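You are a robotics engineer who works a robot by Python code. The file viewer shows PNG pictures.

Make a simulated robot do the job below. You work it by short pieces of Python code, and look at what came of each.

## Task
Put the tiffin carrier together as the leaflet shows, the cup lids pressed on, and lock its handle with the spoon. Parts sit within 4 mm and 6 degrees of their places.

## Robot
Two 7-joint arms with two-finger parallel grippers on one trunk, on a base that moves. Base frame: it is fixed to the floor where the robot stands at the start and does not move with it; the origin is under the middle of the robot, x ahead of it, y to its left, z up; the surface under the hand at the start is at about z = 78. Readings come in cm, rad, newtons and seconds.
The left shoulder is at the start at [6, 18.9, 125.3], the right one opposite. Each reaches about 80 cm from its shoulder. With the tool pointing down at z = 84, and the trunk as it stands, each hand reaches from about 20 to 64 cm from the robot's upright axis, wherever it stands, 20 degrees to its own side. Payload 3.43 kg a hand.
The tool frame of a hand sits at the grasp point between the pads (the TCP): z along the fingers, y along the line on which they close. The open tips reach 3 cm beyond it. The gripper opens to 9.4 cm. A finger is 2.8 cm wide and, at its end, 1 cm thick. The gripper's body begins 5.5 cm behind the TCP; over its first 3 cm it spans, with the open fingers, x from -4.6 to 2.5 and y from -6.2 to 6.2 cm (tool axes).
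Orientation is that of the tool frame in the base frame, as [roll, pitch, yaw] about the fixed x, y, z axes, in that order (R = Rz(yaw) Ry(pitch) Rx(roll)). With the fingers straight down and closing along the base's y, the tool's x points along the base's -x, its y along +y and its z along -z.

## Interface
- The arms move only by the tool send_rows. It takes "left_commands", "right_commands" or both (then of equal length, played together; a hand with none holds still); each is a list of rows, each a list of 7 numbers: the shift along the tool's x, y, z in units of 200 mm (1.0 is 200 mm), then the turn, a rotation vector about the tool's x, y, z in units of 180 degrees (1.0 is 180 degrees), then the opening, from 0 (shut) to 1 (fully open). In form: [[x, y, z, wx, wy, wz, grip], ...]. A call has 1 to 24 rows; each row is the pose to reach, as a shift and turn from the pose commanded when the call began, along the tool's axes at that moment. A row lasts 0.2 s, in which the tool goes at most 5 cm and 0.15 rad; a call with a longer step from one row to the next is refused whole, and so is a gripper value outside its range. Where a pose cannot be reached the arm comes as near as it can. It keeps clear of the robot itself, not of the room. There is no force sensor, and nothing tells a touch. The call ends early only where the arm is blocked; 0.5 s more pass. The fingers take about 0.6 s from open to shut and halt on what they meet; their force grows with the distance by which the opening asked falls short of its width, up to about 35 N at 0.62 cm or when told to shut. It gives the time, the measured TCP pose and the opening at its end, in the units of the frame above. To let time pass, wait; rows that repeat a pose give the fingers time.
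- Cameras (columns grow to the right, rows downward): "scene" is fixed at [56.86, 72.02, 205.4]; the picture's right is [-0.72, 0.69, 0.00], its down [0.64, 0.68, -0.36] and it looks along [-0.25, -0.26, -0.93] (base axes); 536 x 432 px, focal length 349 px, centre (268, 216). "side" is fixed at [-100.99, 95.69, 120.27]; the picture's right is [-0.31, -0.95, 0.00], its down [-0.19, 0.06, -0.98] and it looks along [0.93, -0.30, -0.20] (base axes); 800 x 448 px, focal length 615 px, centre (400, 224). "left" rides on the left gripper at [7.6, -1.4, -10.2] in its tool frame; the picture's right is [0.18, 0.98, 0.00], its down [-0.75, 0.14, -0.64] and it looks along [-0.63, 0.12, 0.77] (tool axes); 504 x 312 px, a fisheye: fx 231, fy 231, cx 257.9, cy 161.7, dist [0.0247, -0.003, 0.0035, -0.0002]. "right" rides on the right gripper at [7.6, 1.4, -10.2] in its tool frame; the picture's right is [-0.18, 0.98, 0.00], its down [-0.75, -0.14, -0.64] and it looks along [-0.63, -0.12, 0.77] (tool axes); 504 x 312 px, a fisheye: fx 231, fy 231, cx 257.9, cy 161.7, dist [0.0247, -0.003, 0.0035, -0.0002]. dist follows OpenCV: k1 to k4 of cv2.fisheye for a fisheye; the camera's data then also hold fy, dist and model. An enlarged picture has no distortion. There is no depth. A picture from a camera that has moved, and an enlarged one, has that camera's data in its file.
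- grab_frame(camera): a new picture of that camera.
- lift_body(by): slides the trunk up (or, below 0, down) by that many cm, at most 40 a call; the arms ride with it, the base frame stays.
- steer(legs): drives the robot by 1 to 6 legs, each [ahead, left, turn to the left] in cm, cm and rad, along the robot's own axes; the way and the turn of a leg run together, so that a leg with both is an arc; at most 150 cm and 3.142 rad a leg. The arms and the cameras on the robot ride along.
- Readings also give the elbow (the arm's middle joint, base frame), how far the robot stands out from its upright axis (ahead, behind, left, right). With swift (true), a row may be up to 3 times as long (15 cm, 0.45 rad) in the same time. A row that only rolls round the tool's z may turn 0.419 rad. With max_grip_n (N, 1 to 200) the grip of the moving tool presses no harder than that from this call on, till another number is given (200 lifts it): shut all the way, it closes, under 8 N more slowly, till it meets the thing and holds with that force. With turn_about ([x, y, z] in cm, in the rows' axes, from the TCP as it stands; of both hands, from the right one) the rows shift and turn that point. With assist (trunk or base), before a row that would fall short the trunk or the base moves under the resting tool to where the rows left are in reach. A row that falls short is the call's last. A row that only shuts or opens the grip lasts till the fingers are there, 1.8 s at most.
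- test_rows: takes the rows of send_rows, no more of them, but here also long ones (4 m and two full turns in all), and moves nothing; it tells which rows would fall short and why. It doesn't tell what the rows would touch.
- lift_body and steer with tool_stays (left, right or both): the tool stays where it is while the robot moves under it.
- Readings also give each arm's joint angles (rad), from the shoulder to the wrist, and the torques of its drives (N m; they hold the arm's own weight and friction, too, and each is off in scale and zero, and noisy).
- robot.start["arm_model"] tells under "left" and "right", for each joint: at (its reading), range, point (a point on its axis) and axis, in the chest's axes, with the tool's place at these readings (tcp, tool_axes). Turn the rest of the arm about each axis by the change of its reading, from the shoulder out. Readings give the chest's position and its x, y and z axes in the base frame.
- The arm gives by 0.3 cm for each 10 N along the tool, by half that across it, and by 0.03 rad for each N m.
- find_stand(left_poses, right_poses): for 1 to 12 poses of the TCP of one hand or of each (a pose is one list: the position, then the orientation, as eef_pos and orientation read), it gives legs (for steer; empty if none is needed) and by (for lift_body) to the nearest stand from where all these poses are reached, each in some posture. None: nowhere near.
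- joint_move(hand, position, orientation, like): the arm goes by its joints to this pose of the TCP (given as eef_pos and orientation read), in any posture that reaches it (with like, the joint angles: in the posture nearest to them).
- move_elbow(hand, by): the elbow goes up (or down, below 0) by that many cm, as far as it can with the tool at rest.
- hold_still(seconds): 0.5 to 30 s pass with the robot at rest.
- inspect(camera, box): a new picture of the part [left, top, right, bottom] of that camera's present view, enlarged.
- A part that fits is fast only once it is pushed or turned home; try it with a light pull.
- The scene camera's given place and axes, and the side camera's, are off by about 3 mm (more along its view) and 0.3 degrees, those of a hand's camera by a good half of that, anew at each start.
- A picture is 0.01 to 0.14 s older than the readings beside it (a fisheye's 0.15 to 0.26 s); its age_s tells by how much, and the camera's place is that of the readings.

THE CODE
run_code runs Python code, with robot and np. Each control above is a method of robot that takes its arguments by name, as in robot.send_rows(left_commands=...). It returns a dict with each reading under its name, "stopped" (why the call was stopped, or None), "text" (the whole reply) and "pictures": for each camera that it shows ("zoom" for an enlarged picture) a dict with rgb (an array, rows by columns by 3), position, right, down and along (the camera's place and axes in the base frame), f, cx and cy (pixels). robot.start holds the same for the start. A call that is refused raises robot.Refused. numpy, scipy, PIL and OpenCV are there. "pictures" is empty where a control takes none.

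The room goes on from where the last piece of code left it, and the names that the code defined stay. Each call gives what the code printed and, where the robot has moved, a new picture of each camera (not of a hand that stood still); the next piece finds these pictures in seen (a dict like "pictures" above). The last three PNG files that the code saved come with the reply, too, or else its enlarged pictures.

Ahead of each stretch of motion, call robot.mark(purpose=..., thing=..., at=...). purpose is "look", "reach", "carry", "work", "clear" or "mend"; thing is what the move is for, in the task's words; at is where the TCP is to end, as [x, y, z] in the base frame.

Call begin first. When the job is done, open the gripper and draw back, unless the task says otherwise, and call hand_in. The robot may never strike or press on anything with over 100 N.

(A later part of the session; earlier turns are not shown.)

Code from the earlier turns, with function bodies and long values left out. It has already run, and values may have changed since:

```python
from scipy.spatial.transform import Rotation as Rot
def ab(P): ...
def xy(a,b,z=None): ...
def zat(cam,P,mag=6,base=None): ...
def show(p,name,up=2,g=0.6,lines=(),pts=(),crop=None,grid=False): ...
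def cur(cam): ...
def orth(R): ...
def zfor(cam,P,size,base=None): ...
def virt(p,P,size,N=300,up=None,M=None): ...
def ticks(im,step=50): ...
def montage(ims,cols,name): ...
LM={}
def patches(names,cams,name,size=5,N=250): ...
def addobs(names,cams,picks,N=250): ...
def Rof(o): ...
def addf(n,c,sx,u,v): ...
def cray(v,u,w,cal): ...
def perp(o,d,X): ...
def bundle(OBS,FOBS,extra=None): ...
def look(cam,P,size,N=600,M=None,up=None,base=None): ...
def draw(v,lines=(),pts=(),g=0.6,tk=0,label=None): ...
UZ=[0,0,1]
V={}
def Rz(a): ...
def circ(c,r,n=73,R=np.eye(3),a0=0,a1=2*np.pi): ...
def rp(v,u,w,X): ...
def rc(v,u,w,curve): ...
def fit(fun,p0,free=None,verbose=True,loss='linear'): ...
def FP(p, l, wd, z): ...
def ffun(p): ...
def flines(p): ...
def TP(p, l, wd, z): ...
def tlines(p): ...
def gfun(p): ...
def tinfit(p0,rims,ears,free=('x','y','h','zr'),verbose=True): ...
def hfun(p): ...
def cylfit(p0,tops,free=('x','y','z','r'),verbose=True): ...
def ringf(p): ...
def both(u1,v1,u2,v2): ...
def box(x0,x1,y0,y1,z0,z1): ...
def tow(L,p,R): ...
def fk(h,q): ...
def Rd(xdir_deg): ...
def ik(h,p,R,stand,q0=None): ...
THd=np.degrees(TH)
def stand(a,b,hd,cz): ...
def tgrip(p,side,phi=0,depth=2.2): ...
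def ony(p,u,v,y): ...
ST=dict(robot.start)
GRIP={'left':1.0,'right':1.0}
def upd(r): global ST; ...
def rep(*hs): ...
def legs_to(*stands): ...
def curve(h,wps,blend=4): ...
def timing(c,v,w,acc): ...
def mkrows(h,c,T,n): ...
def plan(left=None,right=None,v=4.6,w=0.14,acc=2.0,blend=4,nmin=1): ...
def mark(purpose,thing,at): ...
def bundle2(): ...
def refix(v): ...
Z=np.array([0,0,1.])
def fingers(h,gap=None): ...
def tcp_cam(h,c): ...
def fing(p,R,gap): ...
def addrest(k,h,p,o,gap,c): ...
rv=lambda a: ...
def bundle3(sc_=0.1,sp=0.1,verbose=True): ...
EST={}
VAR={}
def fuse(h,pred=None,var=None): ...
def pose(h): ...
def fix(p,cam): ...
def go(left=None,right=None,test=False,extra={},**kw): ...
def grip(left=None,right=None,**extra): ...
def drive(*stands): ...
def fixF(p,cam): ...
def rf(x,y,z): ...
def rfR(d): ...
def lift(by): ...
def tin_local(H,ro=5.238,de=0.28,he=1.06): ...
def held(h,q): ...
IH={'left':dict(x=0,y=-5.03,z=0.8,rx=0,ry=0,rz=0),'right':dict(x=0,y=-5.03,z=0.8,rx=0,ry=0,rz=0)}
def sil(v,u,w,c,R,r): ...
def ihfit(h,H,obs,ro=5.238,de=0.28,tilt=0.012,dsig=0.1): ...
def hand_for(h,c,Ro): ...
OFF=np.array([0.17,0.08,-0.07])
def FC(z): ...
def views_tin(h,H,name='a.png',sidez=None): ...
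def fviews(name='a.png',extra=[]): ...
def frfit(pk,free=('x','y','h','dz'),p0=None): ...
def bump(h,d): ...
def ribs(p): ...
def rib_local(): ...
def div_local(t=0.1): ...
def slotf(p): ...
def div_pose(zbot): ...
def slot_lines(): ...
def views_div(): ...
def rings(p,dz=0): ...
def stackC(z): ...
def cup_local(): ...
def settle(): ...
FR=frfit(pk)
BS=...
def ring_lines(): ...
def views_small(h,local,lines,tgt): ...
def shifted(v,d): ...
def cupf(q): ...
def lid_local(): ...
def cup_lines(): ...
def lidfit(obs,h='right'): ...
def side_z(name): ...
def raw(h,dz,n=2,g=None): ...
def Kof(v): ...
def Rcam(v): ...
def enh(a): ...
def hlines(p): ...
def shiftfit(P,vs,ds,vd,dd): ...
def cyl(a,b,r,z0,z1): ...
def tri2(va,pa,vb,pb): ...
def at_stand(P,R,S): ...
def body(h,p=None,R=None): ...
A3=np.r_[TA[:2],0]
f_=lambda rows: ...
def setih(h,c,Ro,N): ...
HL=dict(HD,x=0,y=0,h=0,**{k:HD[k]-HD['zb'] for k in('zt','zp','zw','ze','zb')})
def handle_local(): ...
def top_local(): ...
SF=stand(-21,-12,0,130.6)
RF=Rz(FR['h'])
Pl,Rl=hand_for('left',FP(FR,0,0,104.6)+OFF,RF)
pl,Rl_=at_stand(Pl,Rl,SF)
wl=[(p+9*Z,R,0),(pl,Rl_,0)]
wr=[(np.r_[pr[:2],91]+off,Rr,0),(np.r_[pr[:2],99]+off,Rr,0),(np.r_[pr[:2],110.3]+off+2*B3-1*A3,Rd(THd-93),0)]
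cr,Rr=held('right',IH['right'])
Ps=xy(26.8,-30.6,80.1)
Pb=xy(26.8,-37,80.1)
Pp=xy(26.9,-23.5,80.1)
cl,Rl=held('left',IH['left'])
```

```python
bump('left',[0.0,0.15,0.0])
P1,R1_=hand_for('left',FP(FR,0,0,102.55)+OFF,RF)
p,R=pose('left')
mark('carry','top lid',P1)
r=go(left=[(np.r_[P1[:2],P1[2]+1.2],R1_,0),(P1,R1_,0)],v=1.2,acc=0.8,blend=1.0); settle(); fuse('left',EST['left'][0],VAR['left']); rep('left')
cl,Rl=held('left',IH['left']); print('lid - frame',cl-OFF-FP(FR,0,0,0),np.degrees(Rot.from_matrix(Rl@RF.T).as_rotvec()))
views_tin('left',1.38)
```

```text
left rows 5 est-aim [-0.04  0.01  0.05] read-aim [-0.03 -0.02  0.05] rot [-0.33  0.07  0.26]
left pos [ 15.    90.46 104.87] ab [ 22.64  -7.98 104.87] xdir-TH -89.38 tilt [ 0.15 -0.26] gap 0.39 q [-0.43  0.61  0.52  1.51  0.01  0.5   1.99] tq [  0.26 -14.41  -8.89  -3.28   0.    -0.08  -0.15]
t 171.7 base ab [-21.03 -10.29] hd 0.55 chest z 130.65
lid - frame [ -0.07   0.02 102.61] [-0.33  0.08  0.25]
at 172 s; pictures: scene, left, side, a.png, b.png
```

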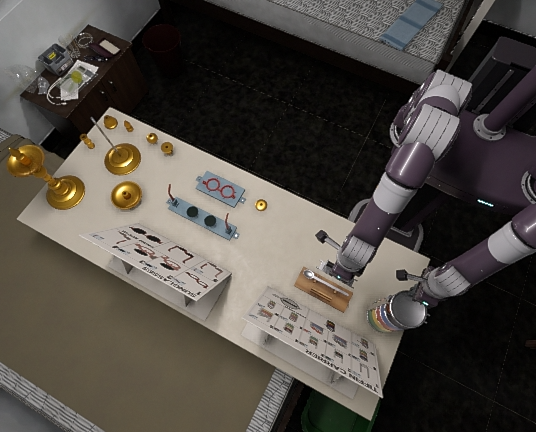

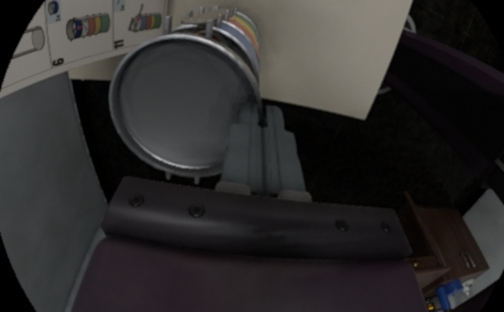

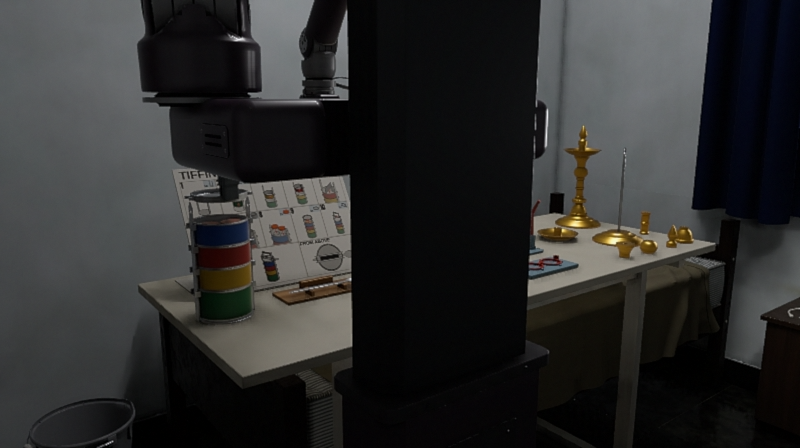

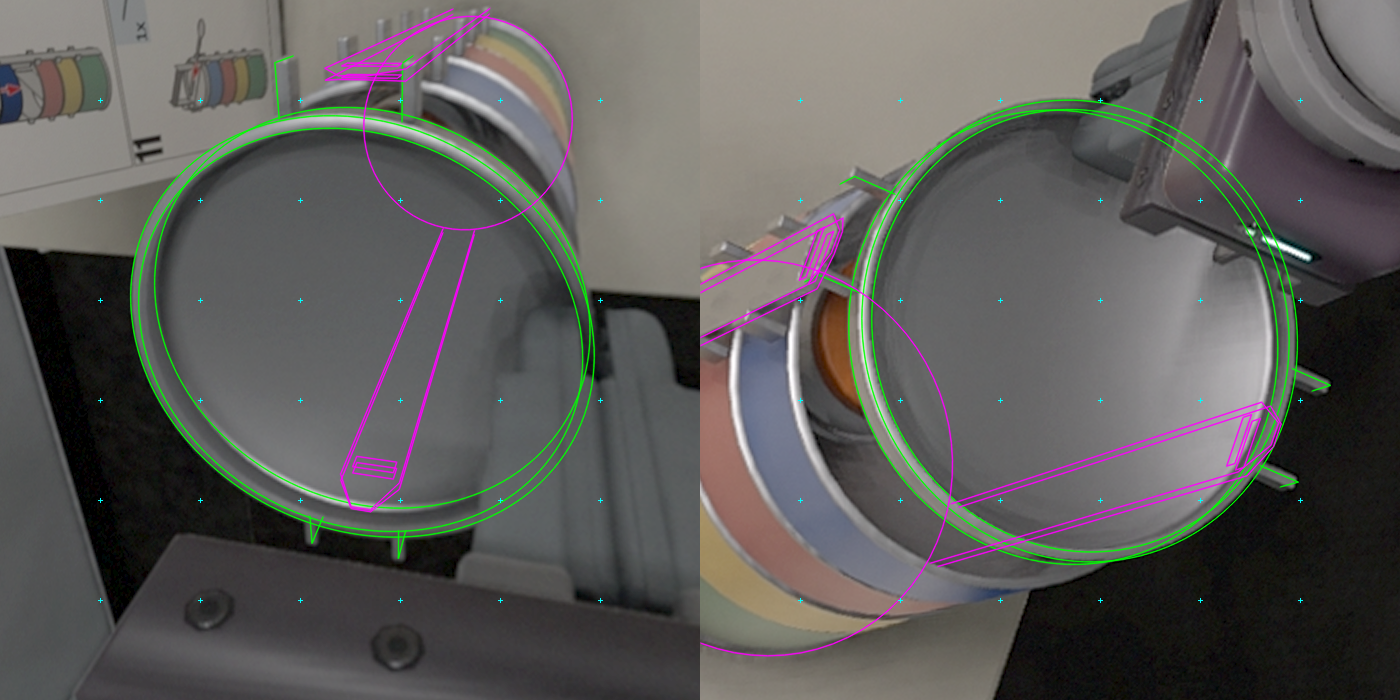

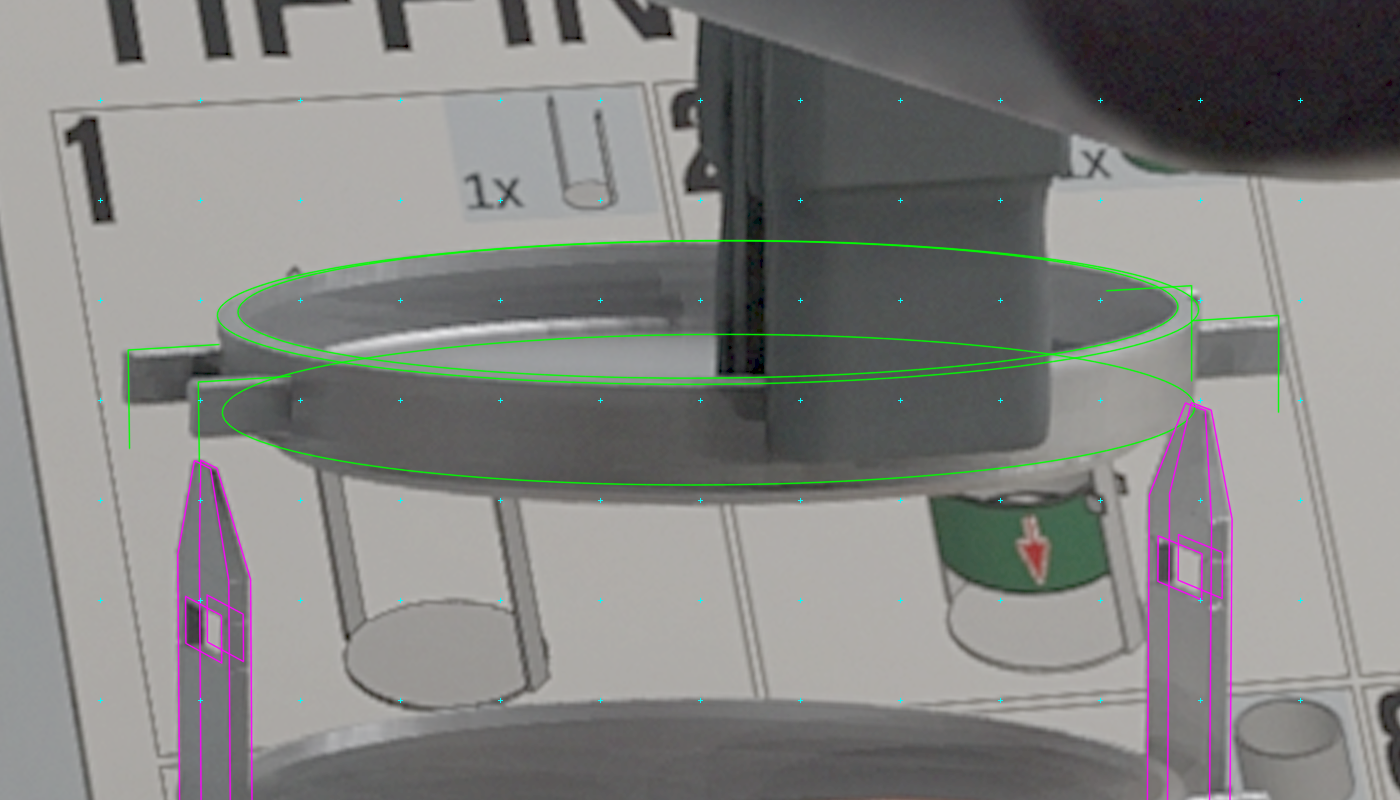

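```python
a_,b_,c_=V['a'],V['b'],V['c']
obs=[('ear',a_,284,62,-1,1),('ear',a_,413,63,-1,-1),('ear',a_,311,541,1,1),('ear',a_,399,557,1,-1),('ear',b_,152,174,-1,-1),('ear',b_,628,384,1,-1),('ear',b_,595,481,1,1),('ear',c_,127,352,1,1),('ear',c_,195,382,1,-1),('ear',c_,1277,318,-1,-1),
('rim',c_,218,315),('rim',c_,1197,310),('rim',c_,600,243),('rim',c_,600,384),('rim',a_,132,300),('rim',a_,330,114),('rim',a_,380,537),('rim',b_,150,330),('rim',b_,380,562),('rim',b_,370,100)]
IH['left'].update(dx=-OFF[0],dy=-OFF[1],dz=-OFF[2])
def ihfit2(h,obs,ro=5.245,de=0.34):
    def f(q):
        c,R=held(h,q); r=[]
        for kind,v,u,w,*a in obs:
            cc=c if v['cam']==h else c-OFF+[q['dx'],q['dy'],q['dz']]
            if kind=='rim': r.append(rc(v,u,w,circ(cc+R@[0,0,-0.04],ro,145,R)))
            if kind=='ear': r.append(rp(v,u,w,cc+R@[a[1]*1.204,a[0]*6.114,-de]))
        return r+[0.03*q[k]/0.1 for k in('dx','dy','dz')]
    q=fit(f,dict(IH[h],dx=0,dy=0,dz=0)); print(np.degrees([q['rx'],q['ry'],q['rz']])); return q
q=ihfit2('left',obs)
c,Ro=held('left',q); print('lid - frame',c-OFF+[q['dx'],q['dy'],q['dz']]-FP(FR,0,0,0),np.degrees(Rot.from_matrix(Ro@RF.T).as_rotvec()), 'blue',TP(BS,0,0,BS['zr'])-FP(FR,0,0,0),np.degrees(BS['h']-FR['h']))
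```

```text
{'x': 0.011, 'y': -5.007, 'z': 2.357, 'rx': -0.004, 'ry': -0.007, 'rz': 0.013, 'dx': 0.098, 'dy': -0.013, 'dz': 0.011} rms 0.04 max 0.189
[-0.24 -0.39  0.72]
lid - frame [ -0.04  -0.02 102.6 ] [ 0.04  0.21 -0.23] blue [-0.01  0.04 97.37] 0.029762460670479465
at 172 s; pictures: none, as the robot has not moved
```

```python
bump('left',[q['dx'],q['dy'],q['dz']]); IH['left']={k:q[k] for k in('x','y','z','rx','ry','rz')}
P2,R2=hand_for('left',np.array([BS['x'],BS['y'],98.47])+OFF,RF); p,R=pose('left')
mark('carry','top lid',P2)
r=go(left=[(np.r_[P2[:2],p[2]-0.6],R2,0),(P2,R2,0)],v=1.0,acc=0.5,blend=0.4); rep('left')
cl,Rl=held('left',IH['left']); print('lid - frame',cl-OFF-FP(FR,0,0,0),np.degrees(Rot.from_matrix(Rl@RF.T).as_rotvec()))
views_tin('left',1.38)
```

```text
left rows 7 est-aim [ 0.   -0.06  0.  ] read-aim [ 0.14 -0.13  0.1 ] rot [ 0.43 -0.02 -0.2 ]
left pos [ 15.12  90.42 100.74] ab [ 22.75  -8.05 100.74] xdir-TH -89.36 tilt [0.37 0.14] gap 0.4 q [-0.43  0.71  0.55  1.45 -0.01  0.43  2.01] tq [  0.35 -14.32  -8.34  -3.06   0.07  -0.15  -0.18]
t 173.3 base ab [-21.03 -10.29] hd 0.55 chest z 130.65
lid - frame [-0.   -0.02 98.49] [ 0.43 -0.02 -0.2 ]
at 173 s; pictures: scene, left, side, a.png, b.png
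```

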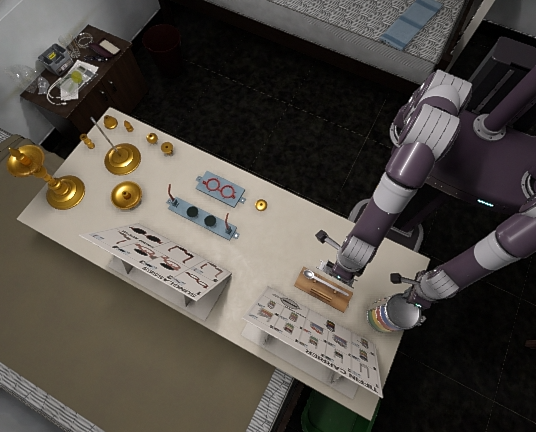

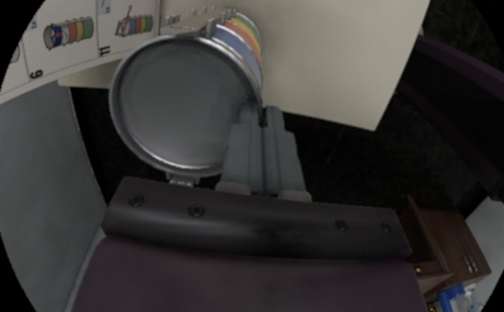

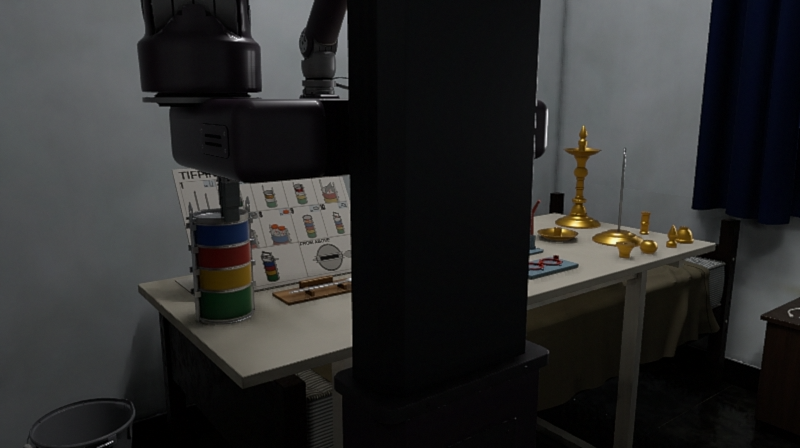

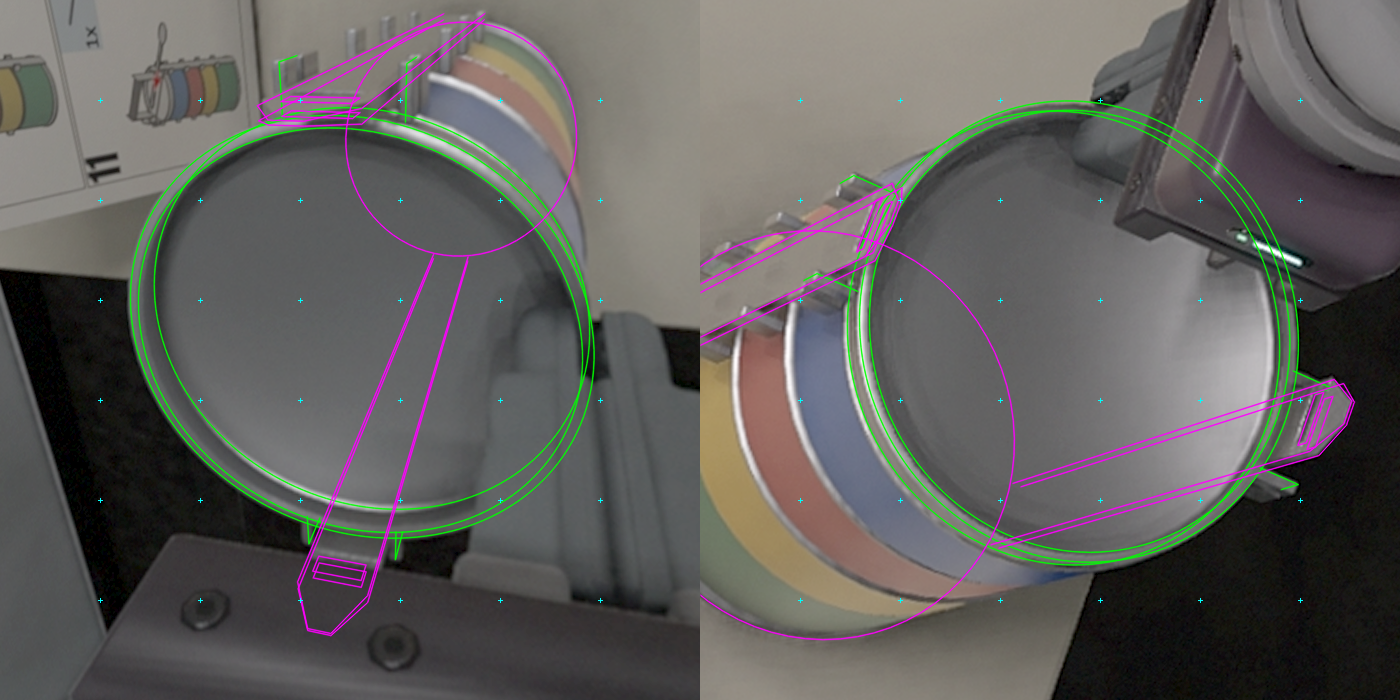

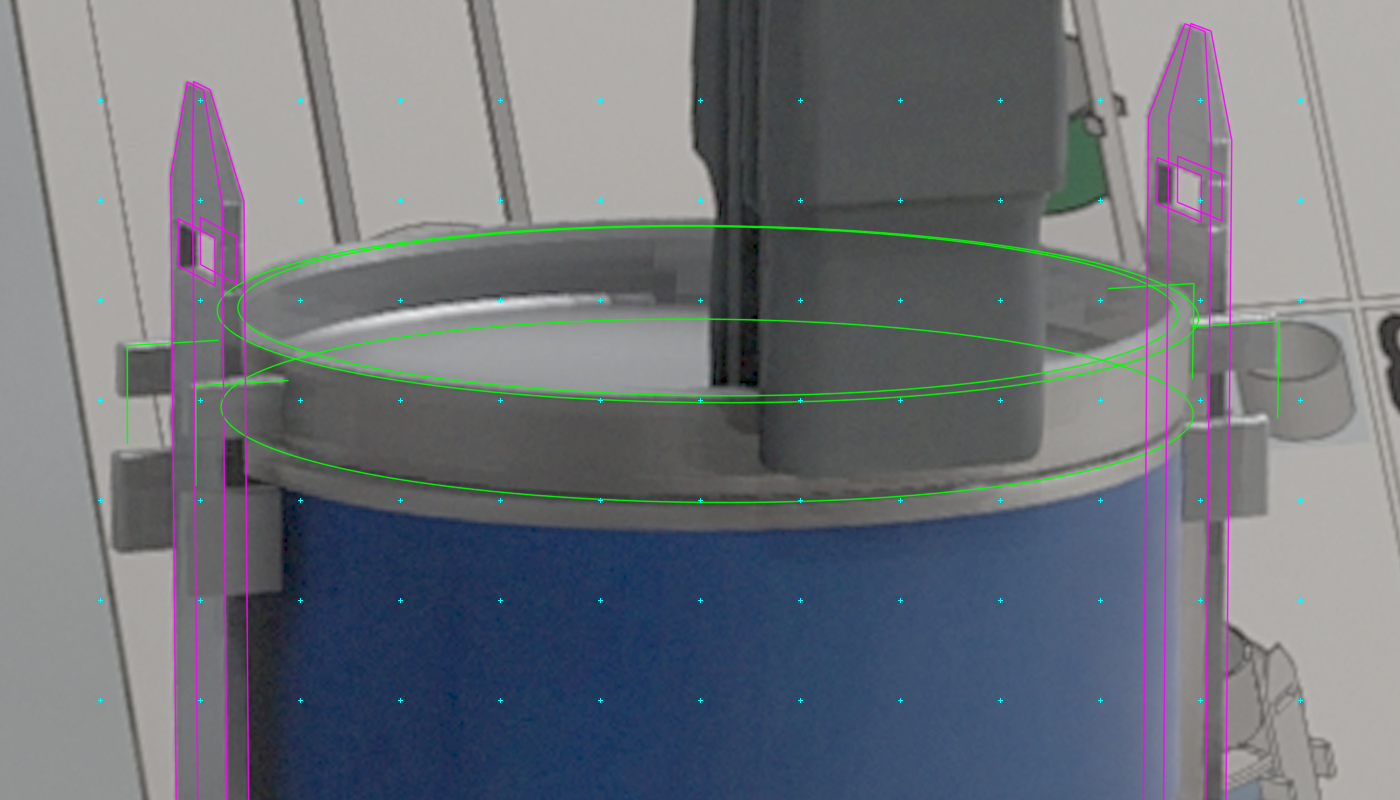

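```python
mark('clear','top lid',xy(14,14,104))
r=grip(left=1.6); rep('left')
p,R=pose('left')
wl=[(p+5*Z,R,2.0),(xy(14,14,105.5),Rd(THd-90),2.4)]
Ph1,Rh1=hand_for('right',FP(FR,0,0,101.75)+OFF,RF); pr,Rr=pose('right')
wr=[(np.r_[Ph1[:2],110.6],Rh1,0),(Ph1,Rh1,0)]
rows=plan(wl,wr,v={'left':4.6,'right':3.0},acc=1.0,blend={'left':2.5,'right':1.6})
pl_=np.array([ab(p+R@np.array(x[:3])*20) for x in rows['left_commands']]); pr_=np.array([ab(pr+Rr@np.array(x[:3])*20) for x in rows['right_commands']])
print(np.c_[pl_,pr_].round(1)); print(robot.test_rows(**rows)['text'])
V['f_d']=look('side',FP(FR,0,0,98.5),14,1400,M=700,up=UZ)
montage([draw(V['f_d'],flines(FR)+tow(top_local(),np.array([BS['x'],BS['y'],98.52]),RF),tk=100,g=0.45)],1,'c.png')
```

```text
left pos [ 15.15  90.44 100.76] ab [ 22.78  -8.04 100.76] xdir-TH -89.33 tilt [0.31 0.12] gap 1.57 q [-0.43  0.71  0.54  1.45 -0.01  0.43  2.01] tq [  0.24 -14.87  -8.39  -2.87  -0.05  -0.07  -0.1 ]
t 173.9 base ab [-21.03 -10.29] hd 0.55 chest z 130.65
[[ 22.8  -8.  101.2  28.5 -30.2 110.3]
 [ 22.8  -8.  102.3  28.5 -28.9 110.3]
 [ 22.7  -7.9 104.3  28.4 -26.7 110.4]
 [ 22.   -6.  105.7  28.3 -24.  110.4]
 [ 20.6  -2.7 105.7  28.2 -21.2 110.4]
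 [ 19.1   1.1 105.7  28.1 -18.4 110.5]
 [ 17.6   4.9 105.6  28.  -15.6 110.5]
 [ 16.3   8.2 105.6  27.9 -12.9 110.5]
 [ 15.3  10.7 105.5  27.8 -10.1 110.6]
 [ 14.6  12.5 105.5  27.8  -8.1 110.1]
 [ 14.1  13.6 105.5  27.8  -8.  108.9]
 [ 14.   14.  105.5  27.8  -8.  108.4]]
every row is in reach
at 174 s; pictures: scene, left, side, c.png
```

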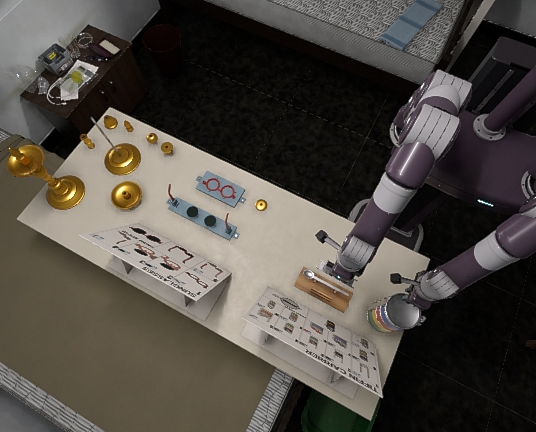

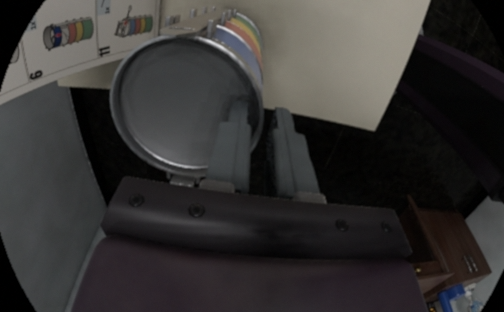

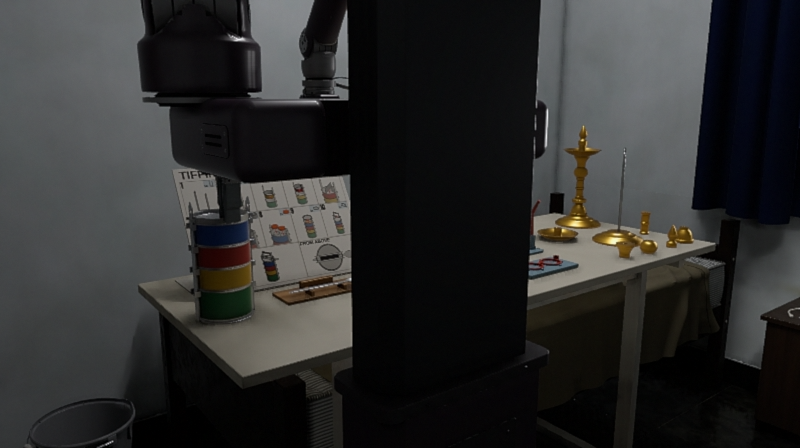

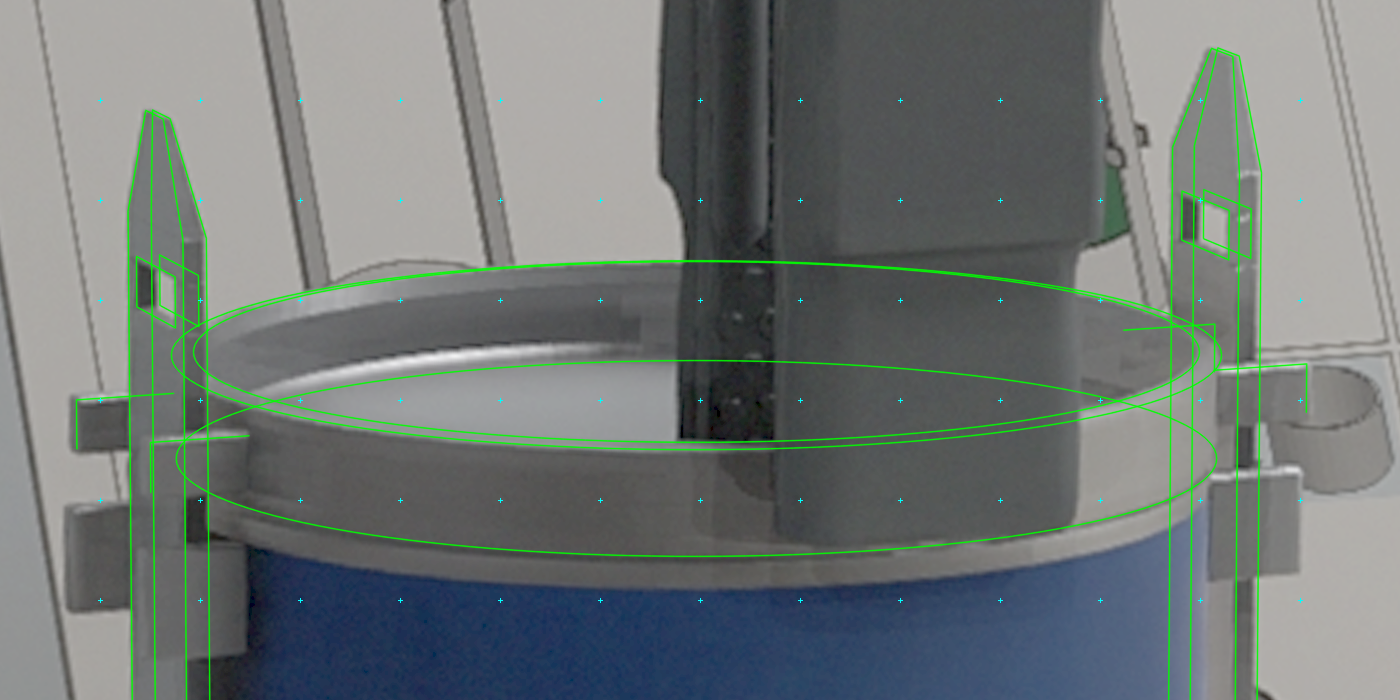

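```python
def send(rows,**extra):
    r=upd(robot.send_rows(**rows,**extra))
    for h in('left','right'):
        p,R=pose(h)
        if h+'_commands' in rows:
            last=np.array(rows[h+'_commands'][-1]); GRIP[h]=last[6]; tp=p+R@last[:3]*20; tR=R@rv(last[3:6]*np.pi)
            fuse(h,tp,VAR[h]+(0.03+0.002*np.linalg.norm(tp-p))**2)
            print(h,'est-aim',EST[h][0]-tp,'read-aim',np.array(ST[h+'_eef_pos'])-tp,'rot',np.degrees(Rot.from_matrix(EST[h][1]@tR.T).as_rotvec()))
        else: fuse(h,p,VAR[h]+0.04**2)
    return r
rl=plan(wl,None,v=4.6,acc=1.6,blend=2.5)['left_commands']; rr=plan(None,wr,v=3.2,acc=0.9,blend=1.6)['right_commands']
rr=[[0.0]*7]*2+rr; rl=rl+[rl[-1]]*(len(rr)-len(rl)); print(len(rl),len(rr))
mark('carry','handle',Ph1)
r=send(dict(left_commands=rl,right_commands=rr)); settle(); fuse('right',EST['right'][0],VAR['right']); rep()
def views_handle():
    c,Ro=held('right',IH['right']); M=(255,0,255); L=tow(handle_local(),c,Ro); Lf=[l-OFF for l in L]+[(l,M) for l in flines(FR)]
    V['a']=look('right',c+Ro@[0,-4.5,0.5],8,800); V['b']=look('scene',c-OFF+0.5*Z,14,800); V['c']=look('side',c-OFF+0.3*Z,14,1600,M=800,up=UZ)
    montage([draw(V['a'],L+[(l+OFF,M) for l in flines(FR)],tk=100,g=0.5),draw(V['b'],Lf,tk=100,g=0.5)],2,'a.png'); montage([draw(V['c'],Lf,tk=100,g=0.45)],1,'b.png')
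    print('handle - frame',c-OFF-FP(FR,0,0,0),np.degrees(Rot.from_matrix(Ro@RF.T).as_rotvec()))
views_handle()
```

```text
14 14
left est-aim [-0.01  0.02 -0.06] read-aim [ 0.02 -0.03 -0.07] rot [-0.24  0.04  0.06]
right est-aim [ 0.02 -0.07 -0.04] read-aim [ 0.11 -0.05 -0.04] rot [ 0.04 -0.1   0.02]
left pos [ -0.13 108.61 105.44] ab [ 13.99  14.02 105.44] xdir-TH -89.94 tilt [-0.04 -0.24] gap 2.4 q [0.17 0.3  0.7  1.91 0.01 0.23 1.38] tq [  0.24 -10.25  -7.03  -2.08   0.01  -0.02  -0.15]
right pos [ 19.89  91.96 108.38] ab [ 27.76  -8.1  108.38] xdir-TH -90.16 tilt [-0.07 -0.44] gap 1.46 q [-0.45  0.74  0.36  1.28 -0.01  0.75 -1.1 ] tq [ -0.3  -21.91  -8.09  -5.77   0.01   0.1   -0.02]
t 178.3 base ab [-21.03 -10.29] hd 0.55 chest z 130.63
handle - frame [  0.03  -0.09 101.71] [ 0.03 -0.11  0.01]
at 178 s; pictures: scene, right, left, side, a.png, b.png
```

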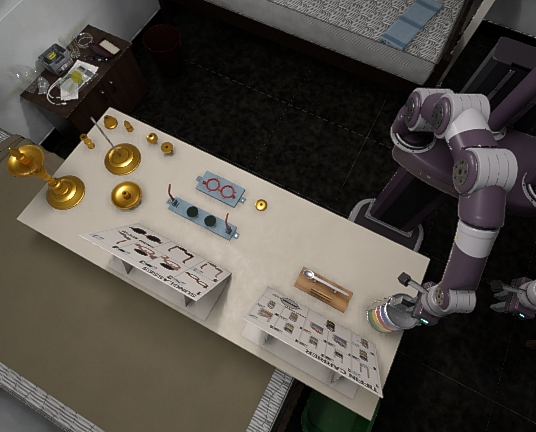

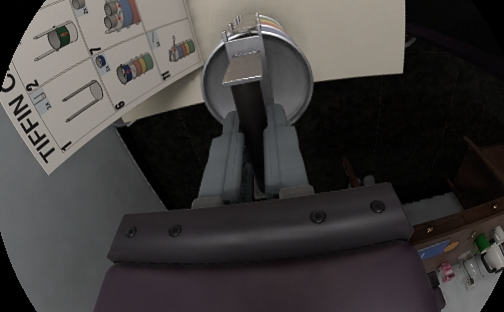

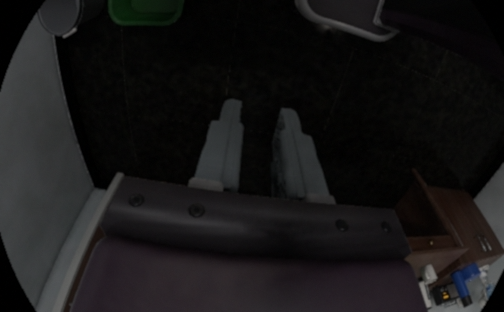

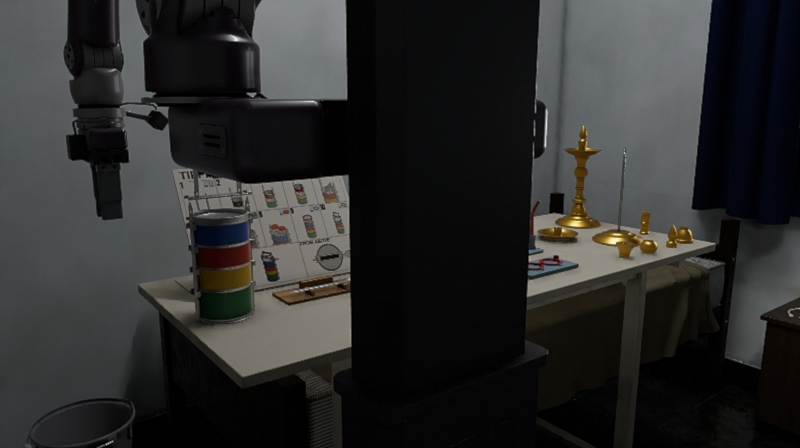

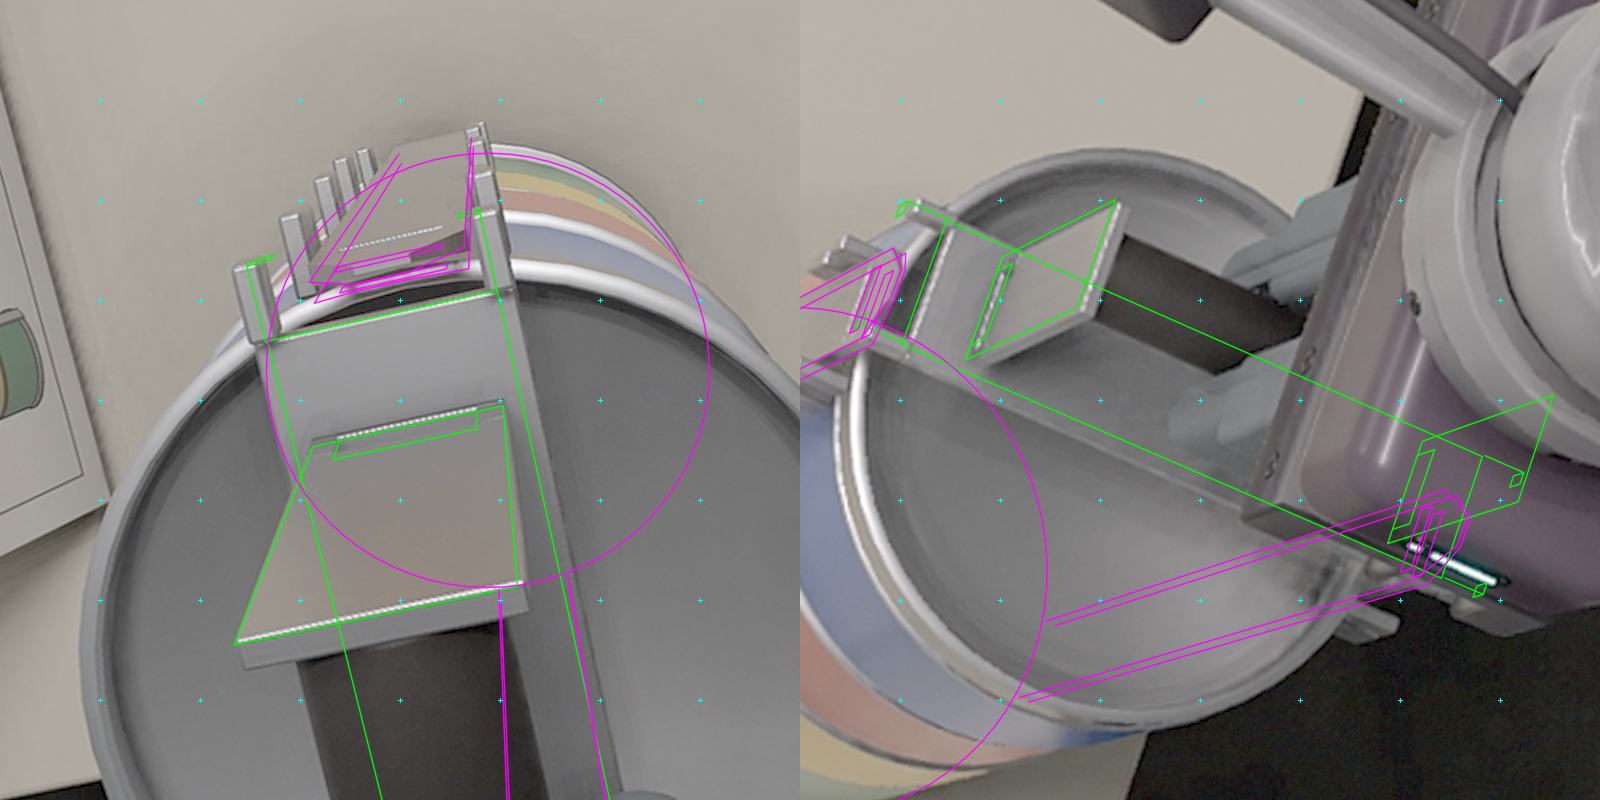

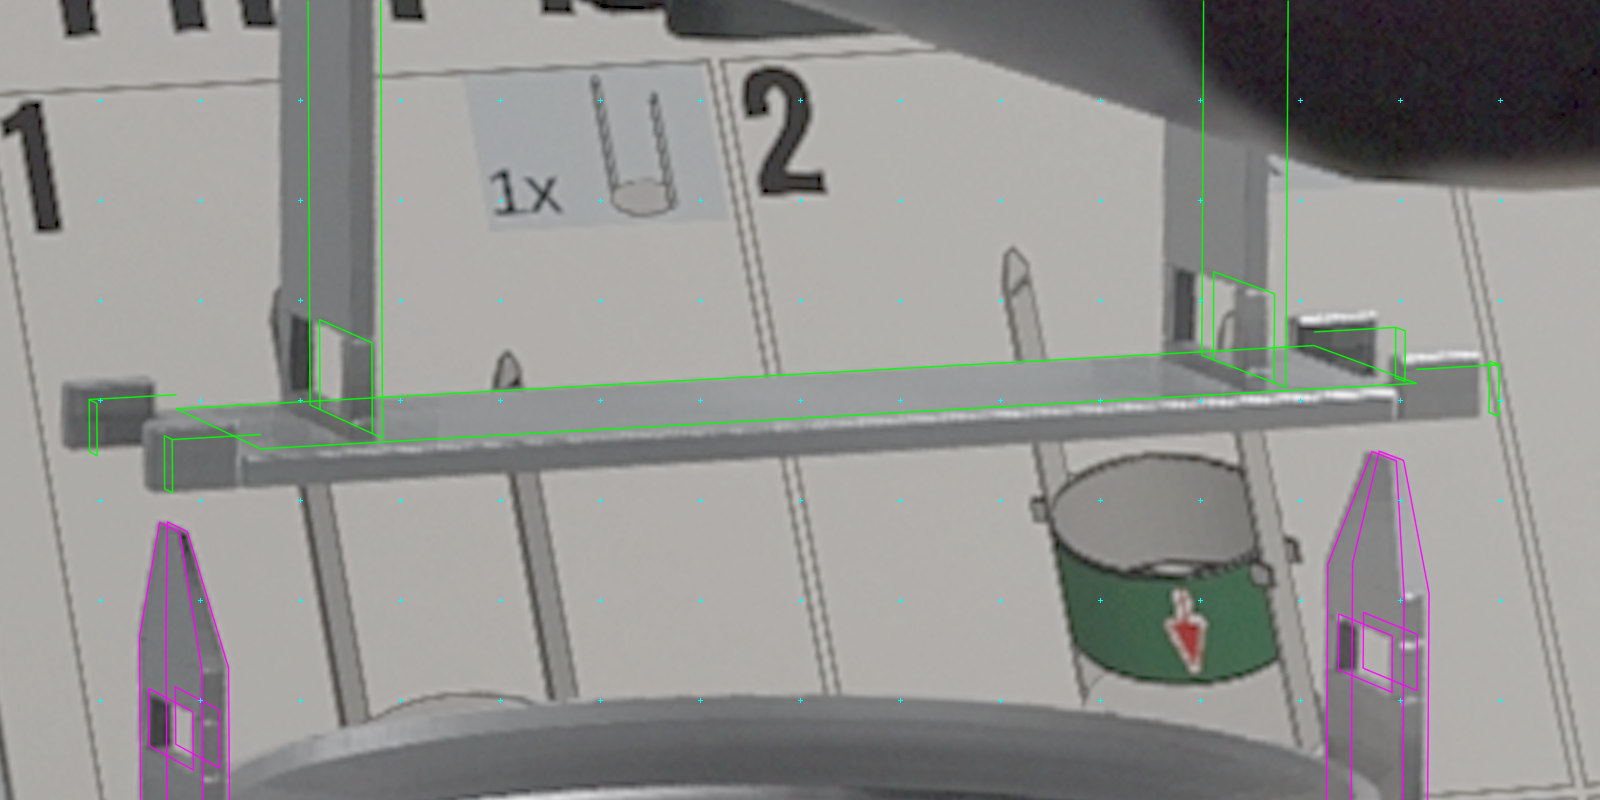

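```python
a_,b_,c_=V['a'],V['b'],V['c']
def hp(q,l,wd,z): return np.array([wd,l,z])
def hfit(obs,free_dims=True):
    def f(q):
        c,R=held('right',q); r=[]
        for v,u,w,ex in obs:
            cc=c if v['cam']=='right' else c-OFF+[q['dx'],q['dy'],q['dz']]
            l,wd,z=eval(ex,{},q); r.append(rp(v,u,w,cc+R@[wd,l,z]))
        return r+[0.03*q[k]/0.2 for k in('dx','dy','dz')]+[0.03*(q['wo']-q['wi']-0.24)/0.03,0.03*(q['zt']-6.13)/0.05,0.03*(q['z']-6.74)/0.05,0.03*(q['t']-0.24)/0.03]
    q=fit(f,dict(IH['right'],dx=0,dy=0,dz=0,le=6.14,lb=5.35,wi=1.08,wo=1.32,ze=0.55,zp=0.3,lp=4.19,wp=0.99,zt=6.13,ww=0.71,zw=1.13,t=0.24)); print(np.degrees([q['rx'],q['ry'],q['rz']])); return q
obs=[(c_,63,383,'le,wo,ze'),(c_,63,448,'le,wo,0'),(c_,145,422,'le,-wi,ze'),(c_,152,491,'le,-wo,0'),(c_,240,487,'lb,-wo,0'),(c_,240,457,'lb,-wo,zp'),(c_,1479,355,'-le,-wo,ze'),(c_,1479,415,'-le,-wo,0'),(c_,1395,419,'-lb,-wo,0'),(c_,1395,393,'-lb,-wo,zp'),(c_,1376,316,'-le,wi,ze'),
(c_,291,314,'lp,ww,zw'),(c_,1175,267,'-lp+t,ww,zw'),(c_,281,398,'lp,wp,zp'),(c_,375,437,'lp-t,-wp,zp'),(c_,1165,348,'-lp+t,wp,zp'),(c_,1267,385,'-lp,-wp,zp'),
(a_,246,266,'-le,(wi+wo)/2,ze'),(a_,484,210,'-le,-(wi+wo)/2,ze'),(a_,274,343,'-lb,wi,zp'),(a_,497,290,'-lb,-wi,zp'),(a_,236,642,'-lp,wp,zt'),(a_,522,581,'-lp,-wp,zt'),(a_,244,671,'-lp+t,wp,zt'),(a_,529,610,'-lp+t,-wp,zt'),
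(b_,115,204,'-le,-(wi+wo)/2,ze'),(b_,320,202,'-lp,-wp,zt'),(b_,283,312,'-lp,wp,zt'),(b_,174,360,'-lp,wp,zp')]
q=hfit(obs)
c,Ro=held('right',q); print('handle - frame',Rz(-FR['h'])@(c-OFF+[q['dx'],q['dy'],q['dz']]-FP(FR,0,0,0)),np.degrees(Rot.from_matrix(RF.T@Ro).as_rotvec()))
```

```text
{'x': -0.073, 'y': -0.02, 'z': 6.691, 'rx': 0.009, 'ry': -0.008, 'rz': -0.006, 'dx': -0.0, 'dy': 0.198, 'dz': -0.024, 'le': 6.15, 'lb': 5.339, 'wi': 1.112, 'wo': 1.292, 'ze': 0.549, 'zp': 0.322, 'lp': 4.248, 'wp': 0.98, 'zt': 6.139, 'ww': 0.693, 'zw': 1.152, 't': 0.222} rms 0.022 max 0.074
[ 0.52 -0.44 -0.34]
handle - frame [  0.04   0.11 101.73] [ 0.05 -0.32  0.05]
at 178 s; pictures: none, as the robot has not moved
```

```python
bump('right',[q['dx'],q['dy'],q['dz']]); IH['right']={k:q[k] for k in('x','y','z','rx','ry','rz')}
HL.update(le=6.15,lb=5.34,we=1.29,ze=0.55,zp=0.32,lp=4.25,wp=0.98,zt=6.14,ww=0.69,zw=1.15)
P2,R2=hand_for('right',FP(FR,0.01,0,98.53)+OFF,RF); p,R=pose('right')
mark('carry','handle',P2)
r=go(right=[(np.r_[P2[:2],p[2]-0.5],R2,0),(P2,R2,0)],v=0.8,acc=0.4,blend=0.3); rep('right')
views_handle()
```

```text
right rows 7 est-aim [-0.02 -0.01  0.04] read-aim [-0.03 -0.02  0.16] rot [-0.27  0.14  0.01]
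right pos [ 19.91  92.05 105.19] ab [ 27.8   -8.01 105.19] xdir-TH -90.19 tilt [-0.49 -0.85] gap 1.46 q [-0.45  0.81  0.38  1.25 -0.01  0.71 -1.1 ] tq [ -0.07 -22.89  -7.67  -5.54  -0.02   0.07  -0.03]
t 179.9 base ab [-21.03 -10.29] hd 0.55 chest z 130.63
handle - frame [-0.04 -0.04 98.57] [-0.27  0.14  0.01]
at 180 s; pictures: scene, right, side, a.png, b.png
```

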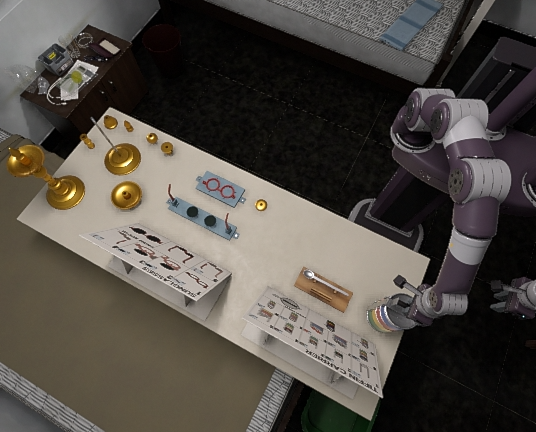

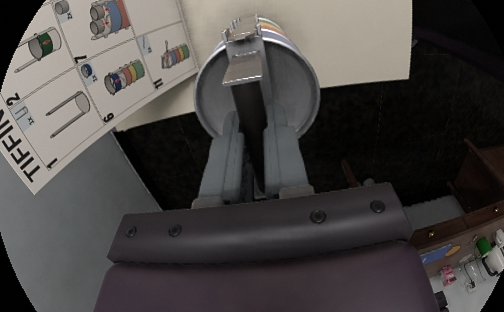

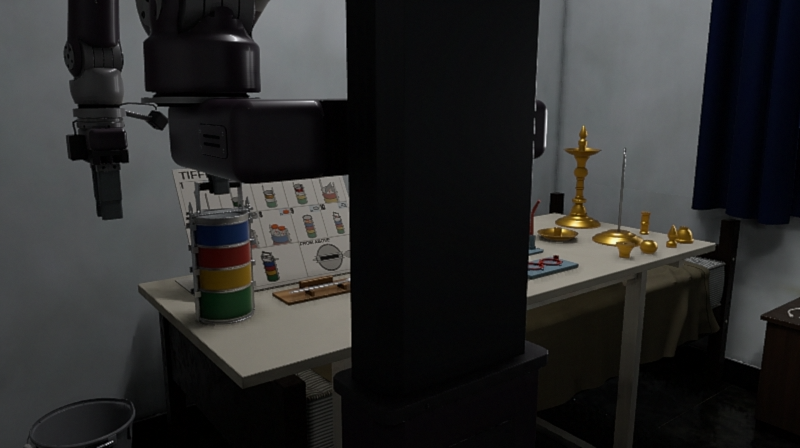

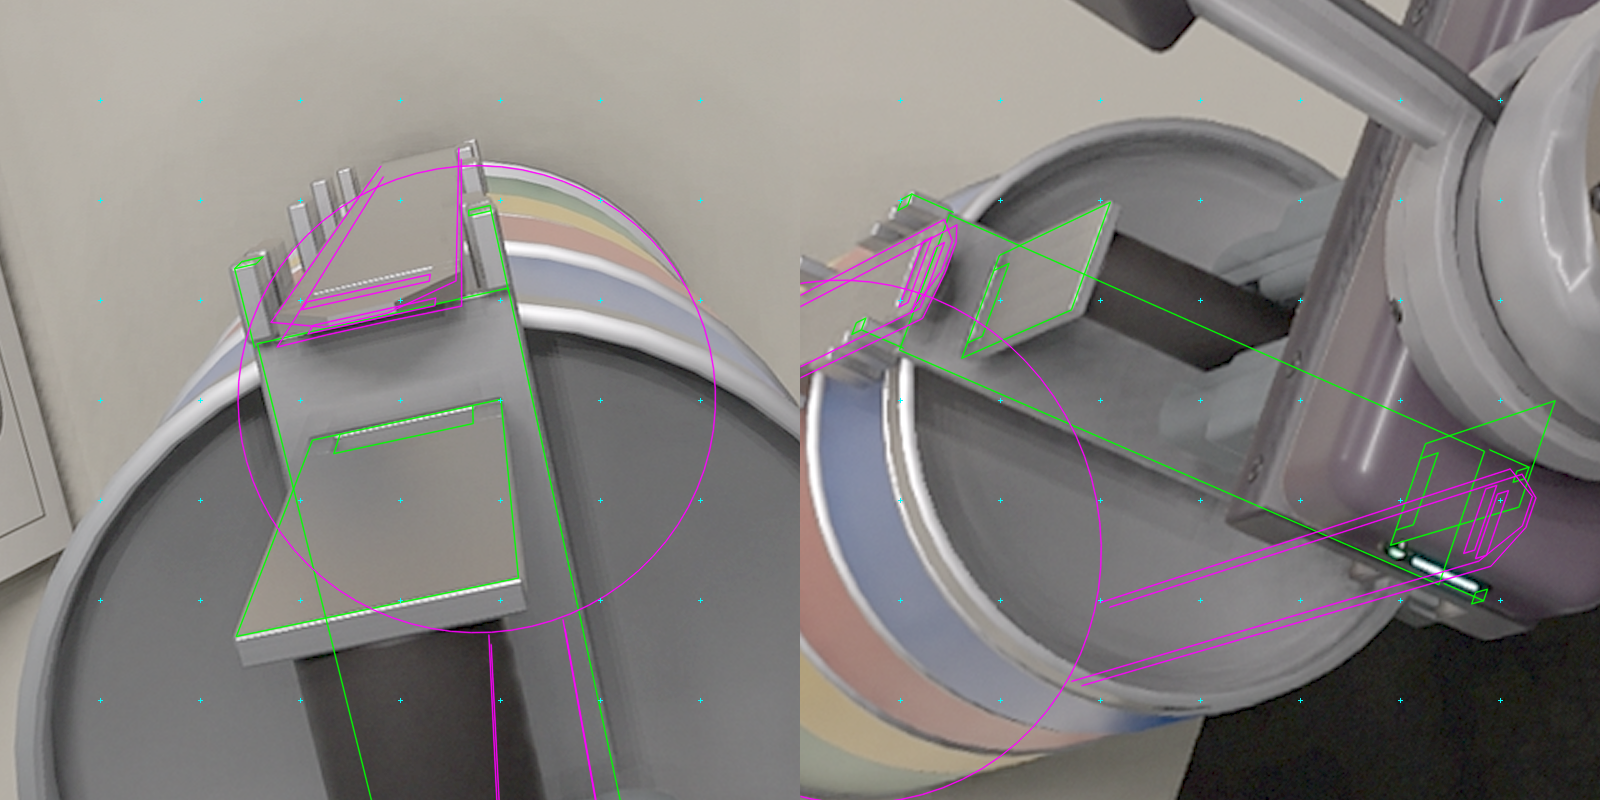

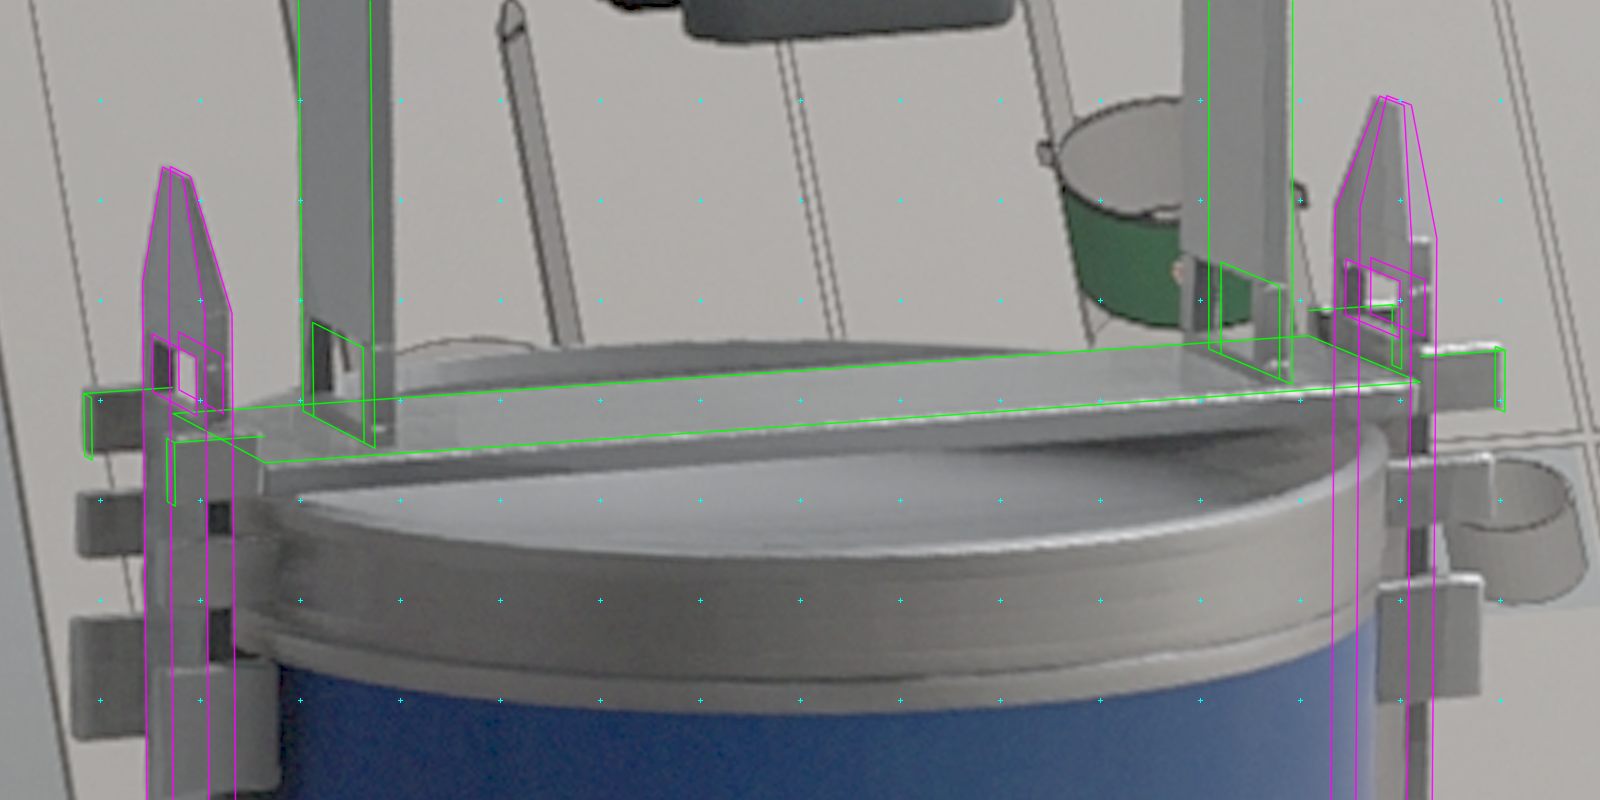

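```python
p,R=pose('right'); e=R.T@np.array([0,0,-0.08])/20
mark('clear','handle',p-0.08*Z)
r=send(dict(right_commands=[[float(x) for x in e]+[0,0,0,g/9.4] for g in(0,1.9,3.0,4.0)])); rep('right')
V['c']=look('side',FP(FR,0,0,99),14,1600,M=600,up=UZ)
montage([draw(V['c'],tow(handle_local(),FP(FR,0,0,98.52),RF)+[(l,(255,0,255)) for l in flines(FR)],tk=100,g=0.45),draw(V['c'],g=0.45)],1,'b.png')
v=look('side',xy(41.5,-38,82),16,1200,M=800,up=UZ); V['lf_d']=v
montage([draw(v,tk=100)],1,'a.png')
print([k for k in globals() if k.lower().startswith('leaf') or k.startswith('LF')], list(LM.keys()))
```

```text
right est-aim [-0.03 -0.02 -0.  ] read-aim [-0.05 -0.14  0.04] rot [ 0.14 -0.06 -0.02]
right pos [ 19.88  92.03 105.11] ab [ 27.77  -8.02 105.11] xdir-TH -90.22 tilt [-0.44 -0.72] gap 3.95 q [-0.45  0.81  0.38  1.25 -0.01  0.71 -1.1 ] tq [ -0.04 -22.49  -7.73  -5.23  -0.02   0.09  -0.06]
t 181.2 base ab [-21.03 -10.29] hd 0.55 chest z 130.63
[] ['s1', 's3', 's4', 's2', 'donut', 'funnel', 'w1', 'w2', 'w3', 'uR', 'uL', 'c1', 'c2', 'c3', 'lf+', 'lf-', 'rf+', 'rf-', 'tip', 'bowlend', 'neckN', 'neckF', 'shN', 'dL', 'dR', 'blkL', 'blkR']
at 181 s; pictures: scene, right, side, b.png, a.png
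```

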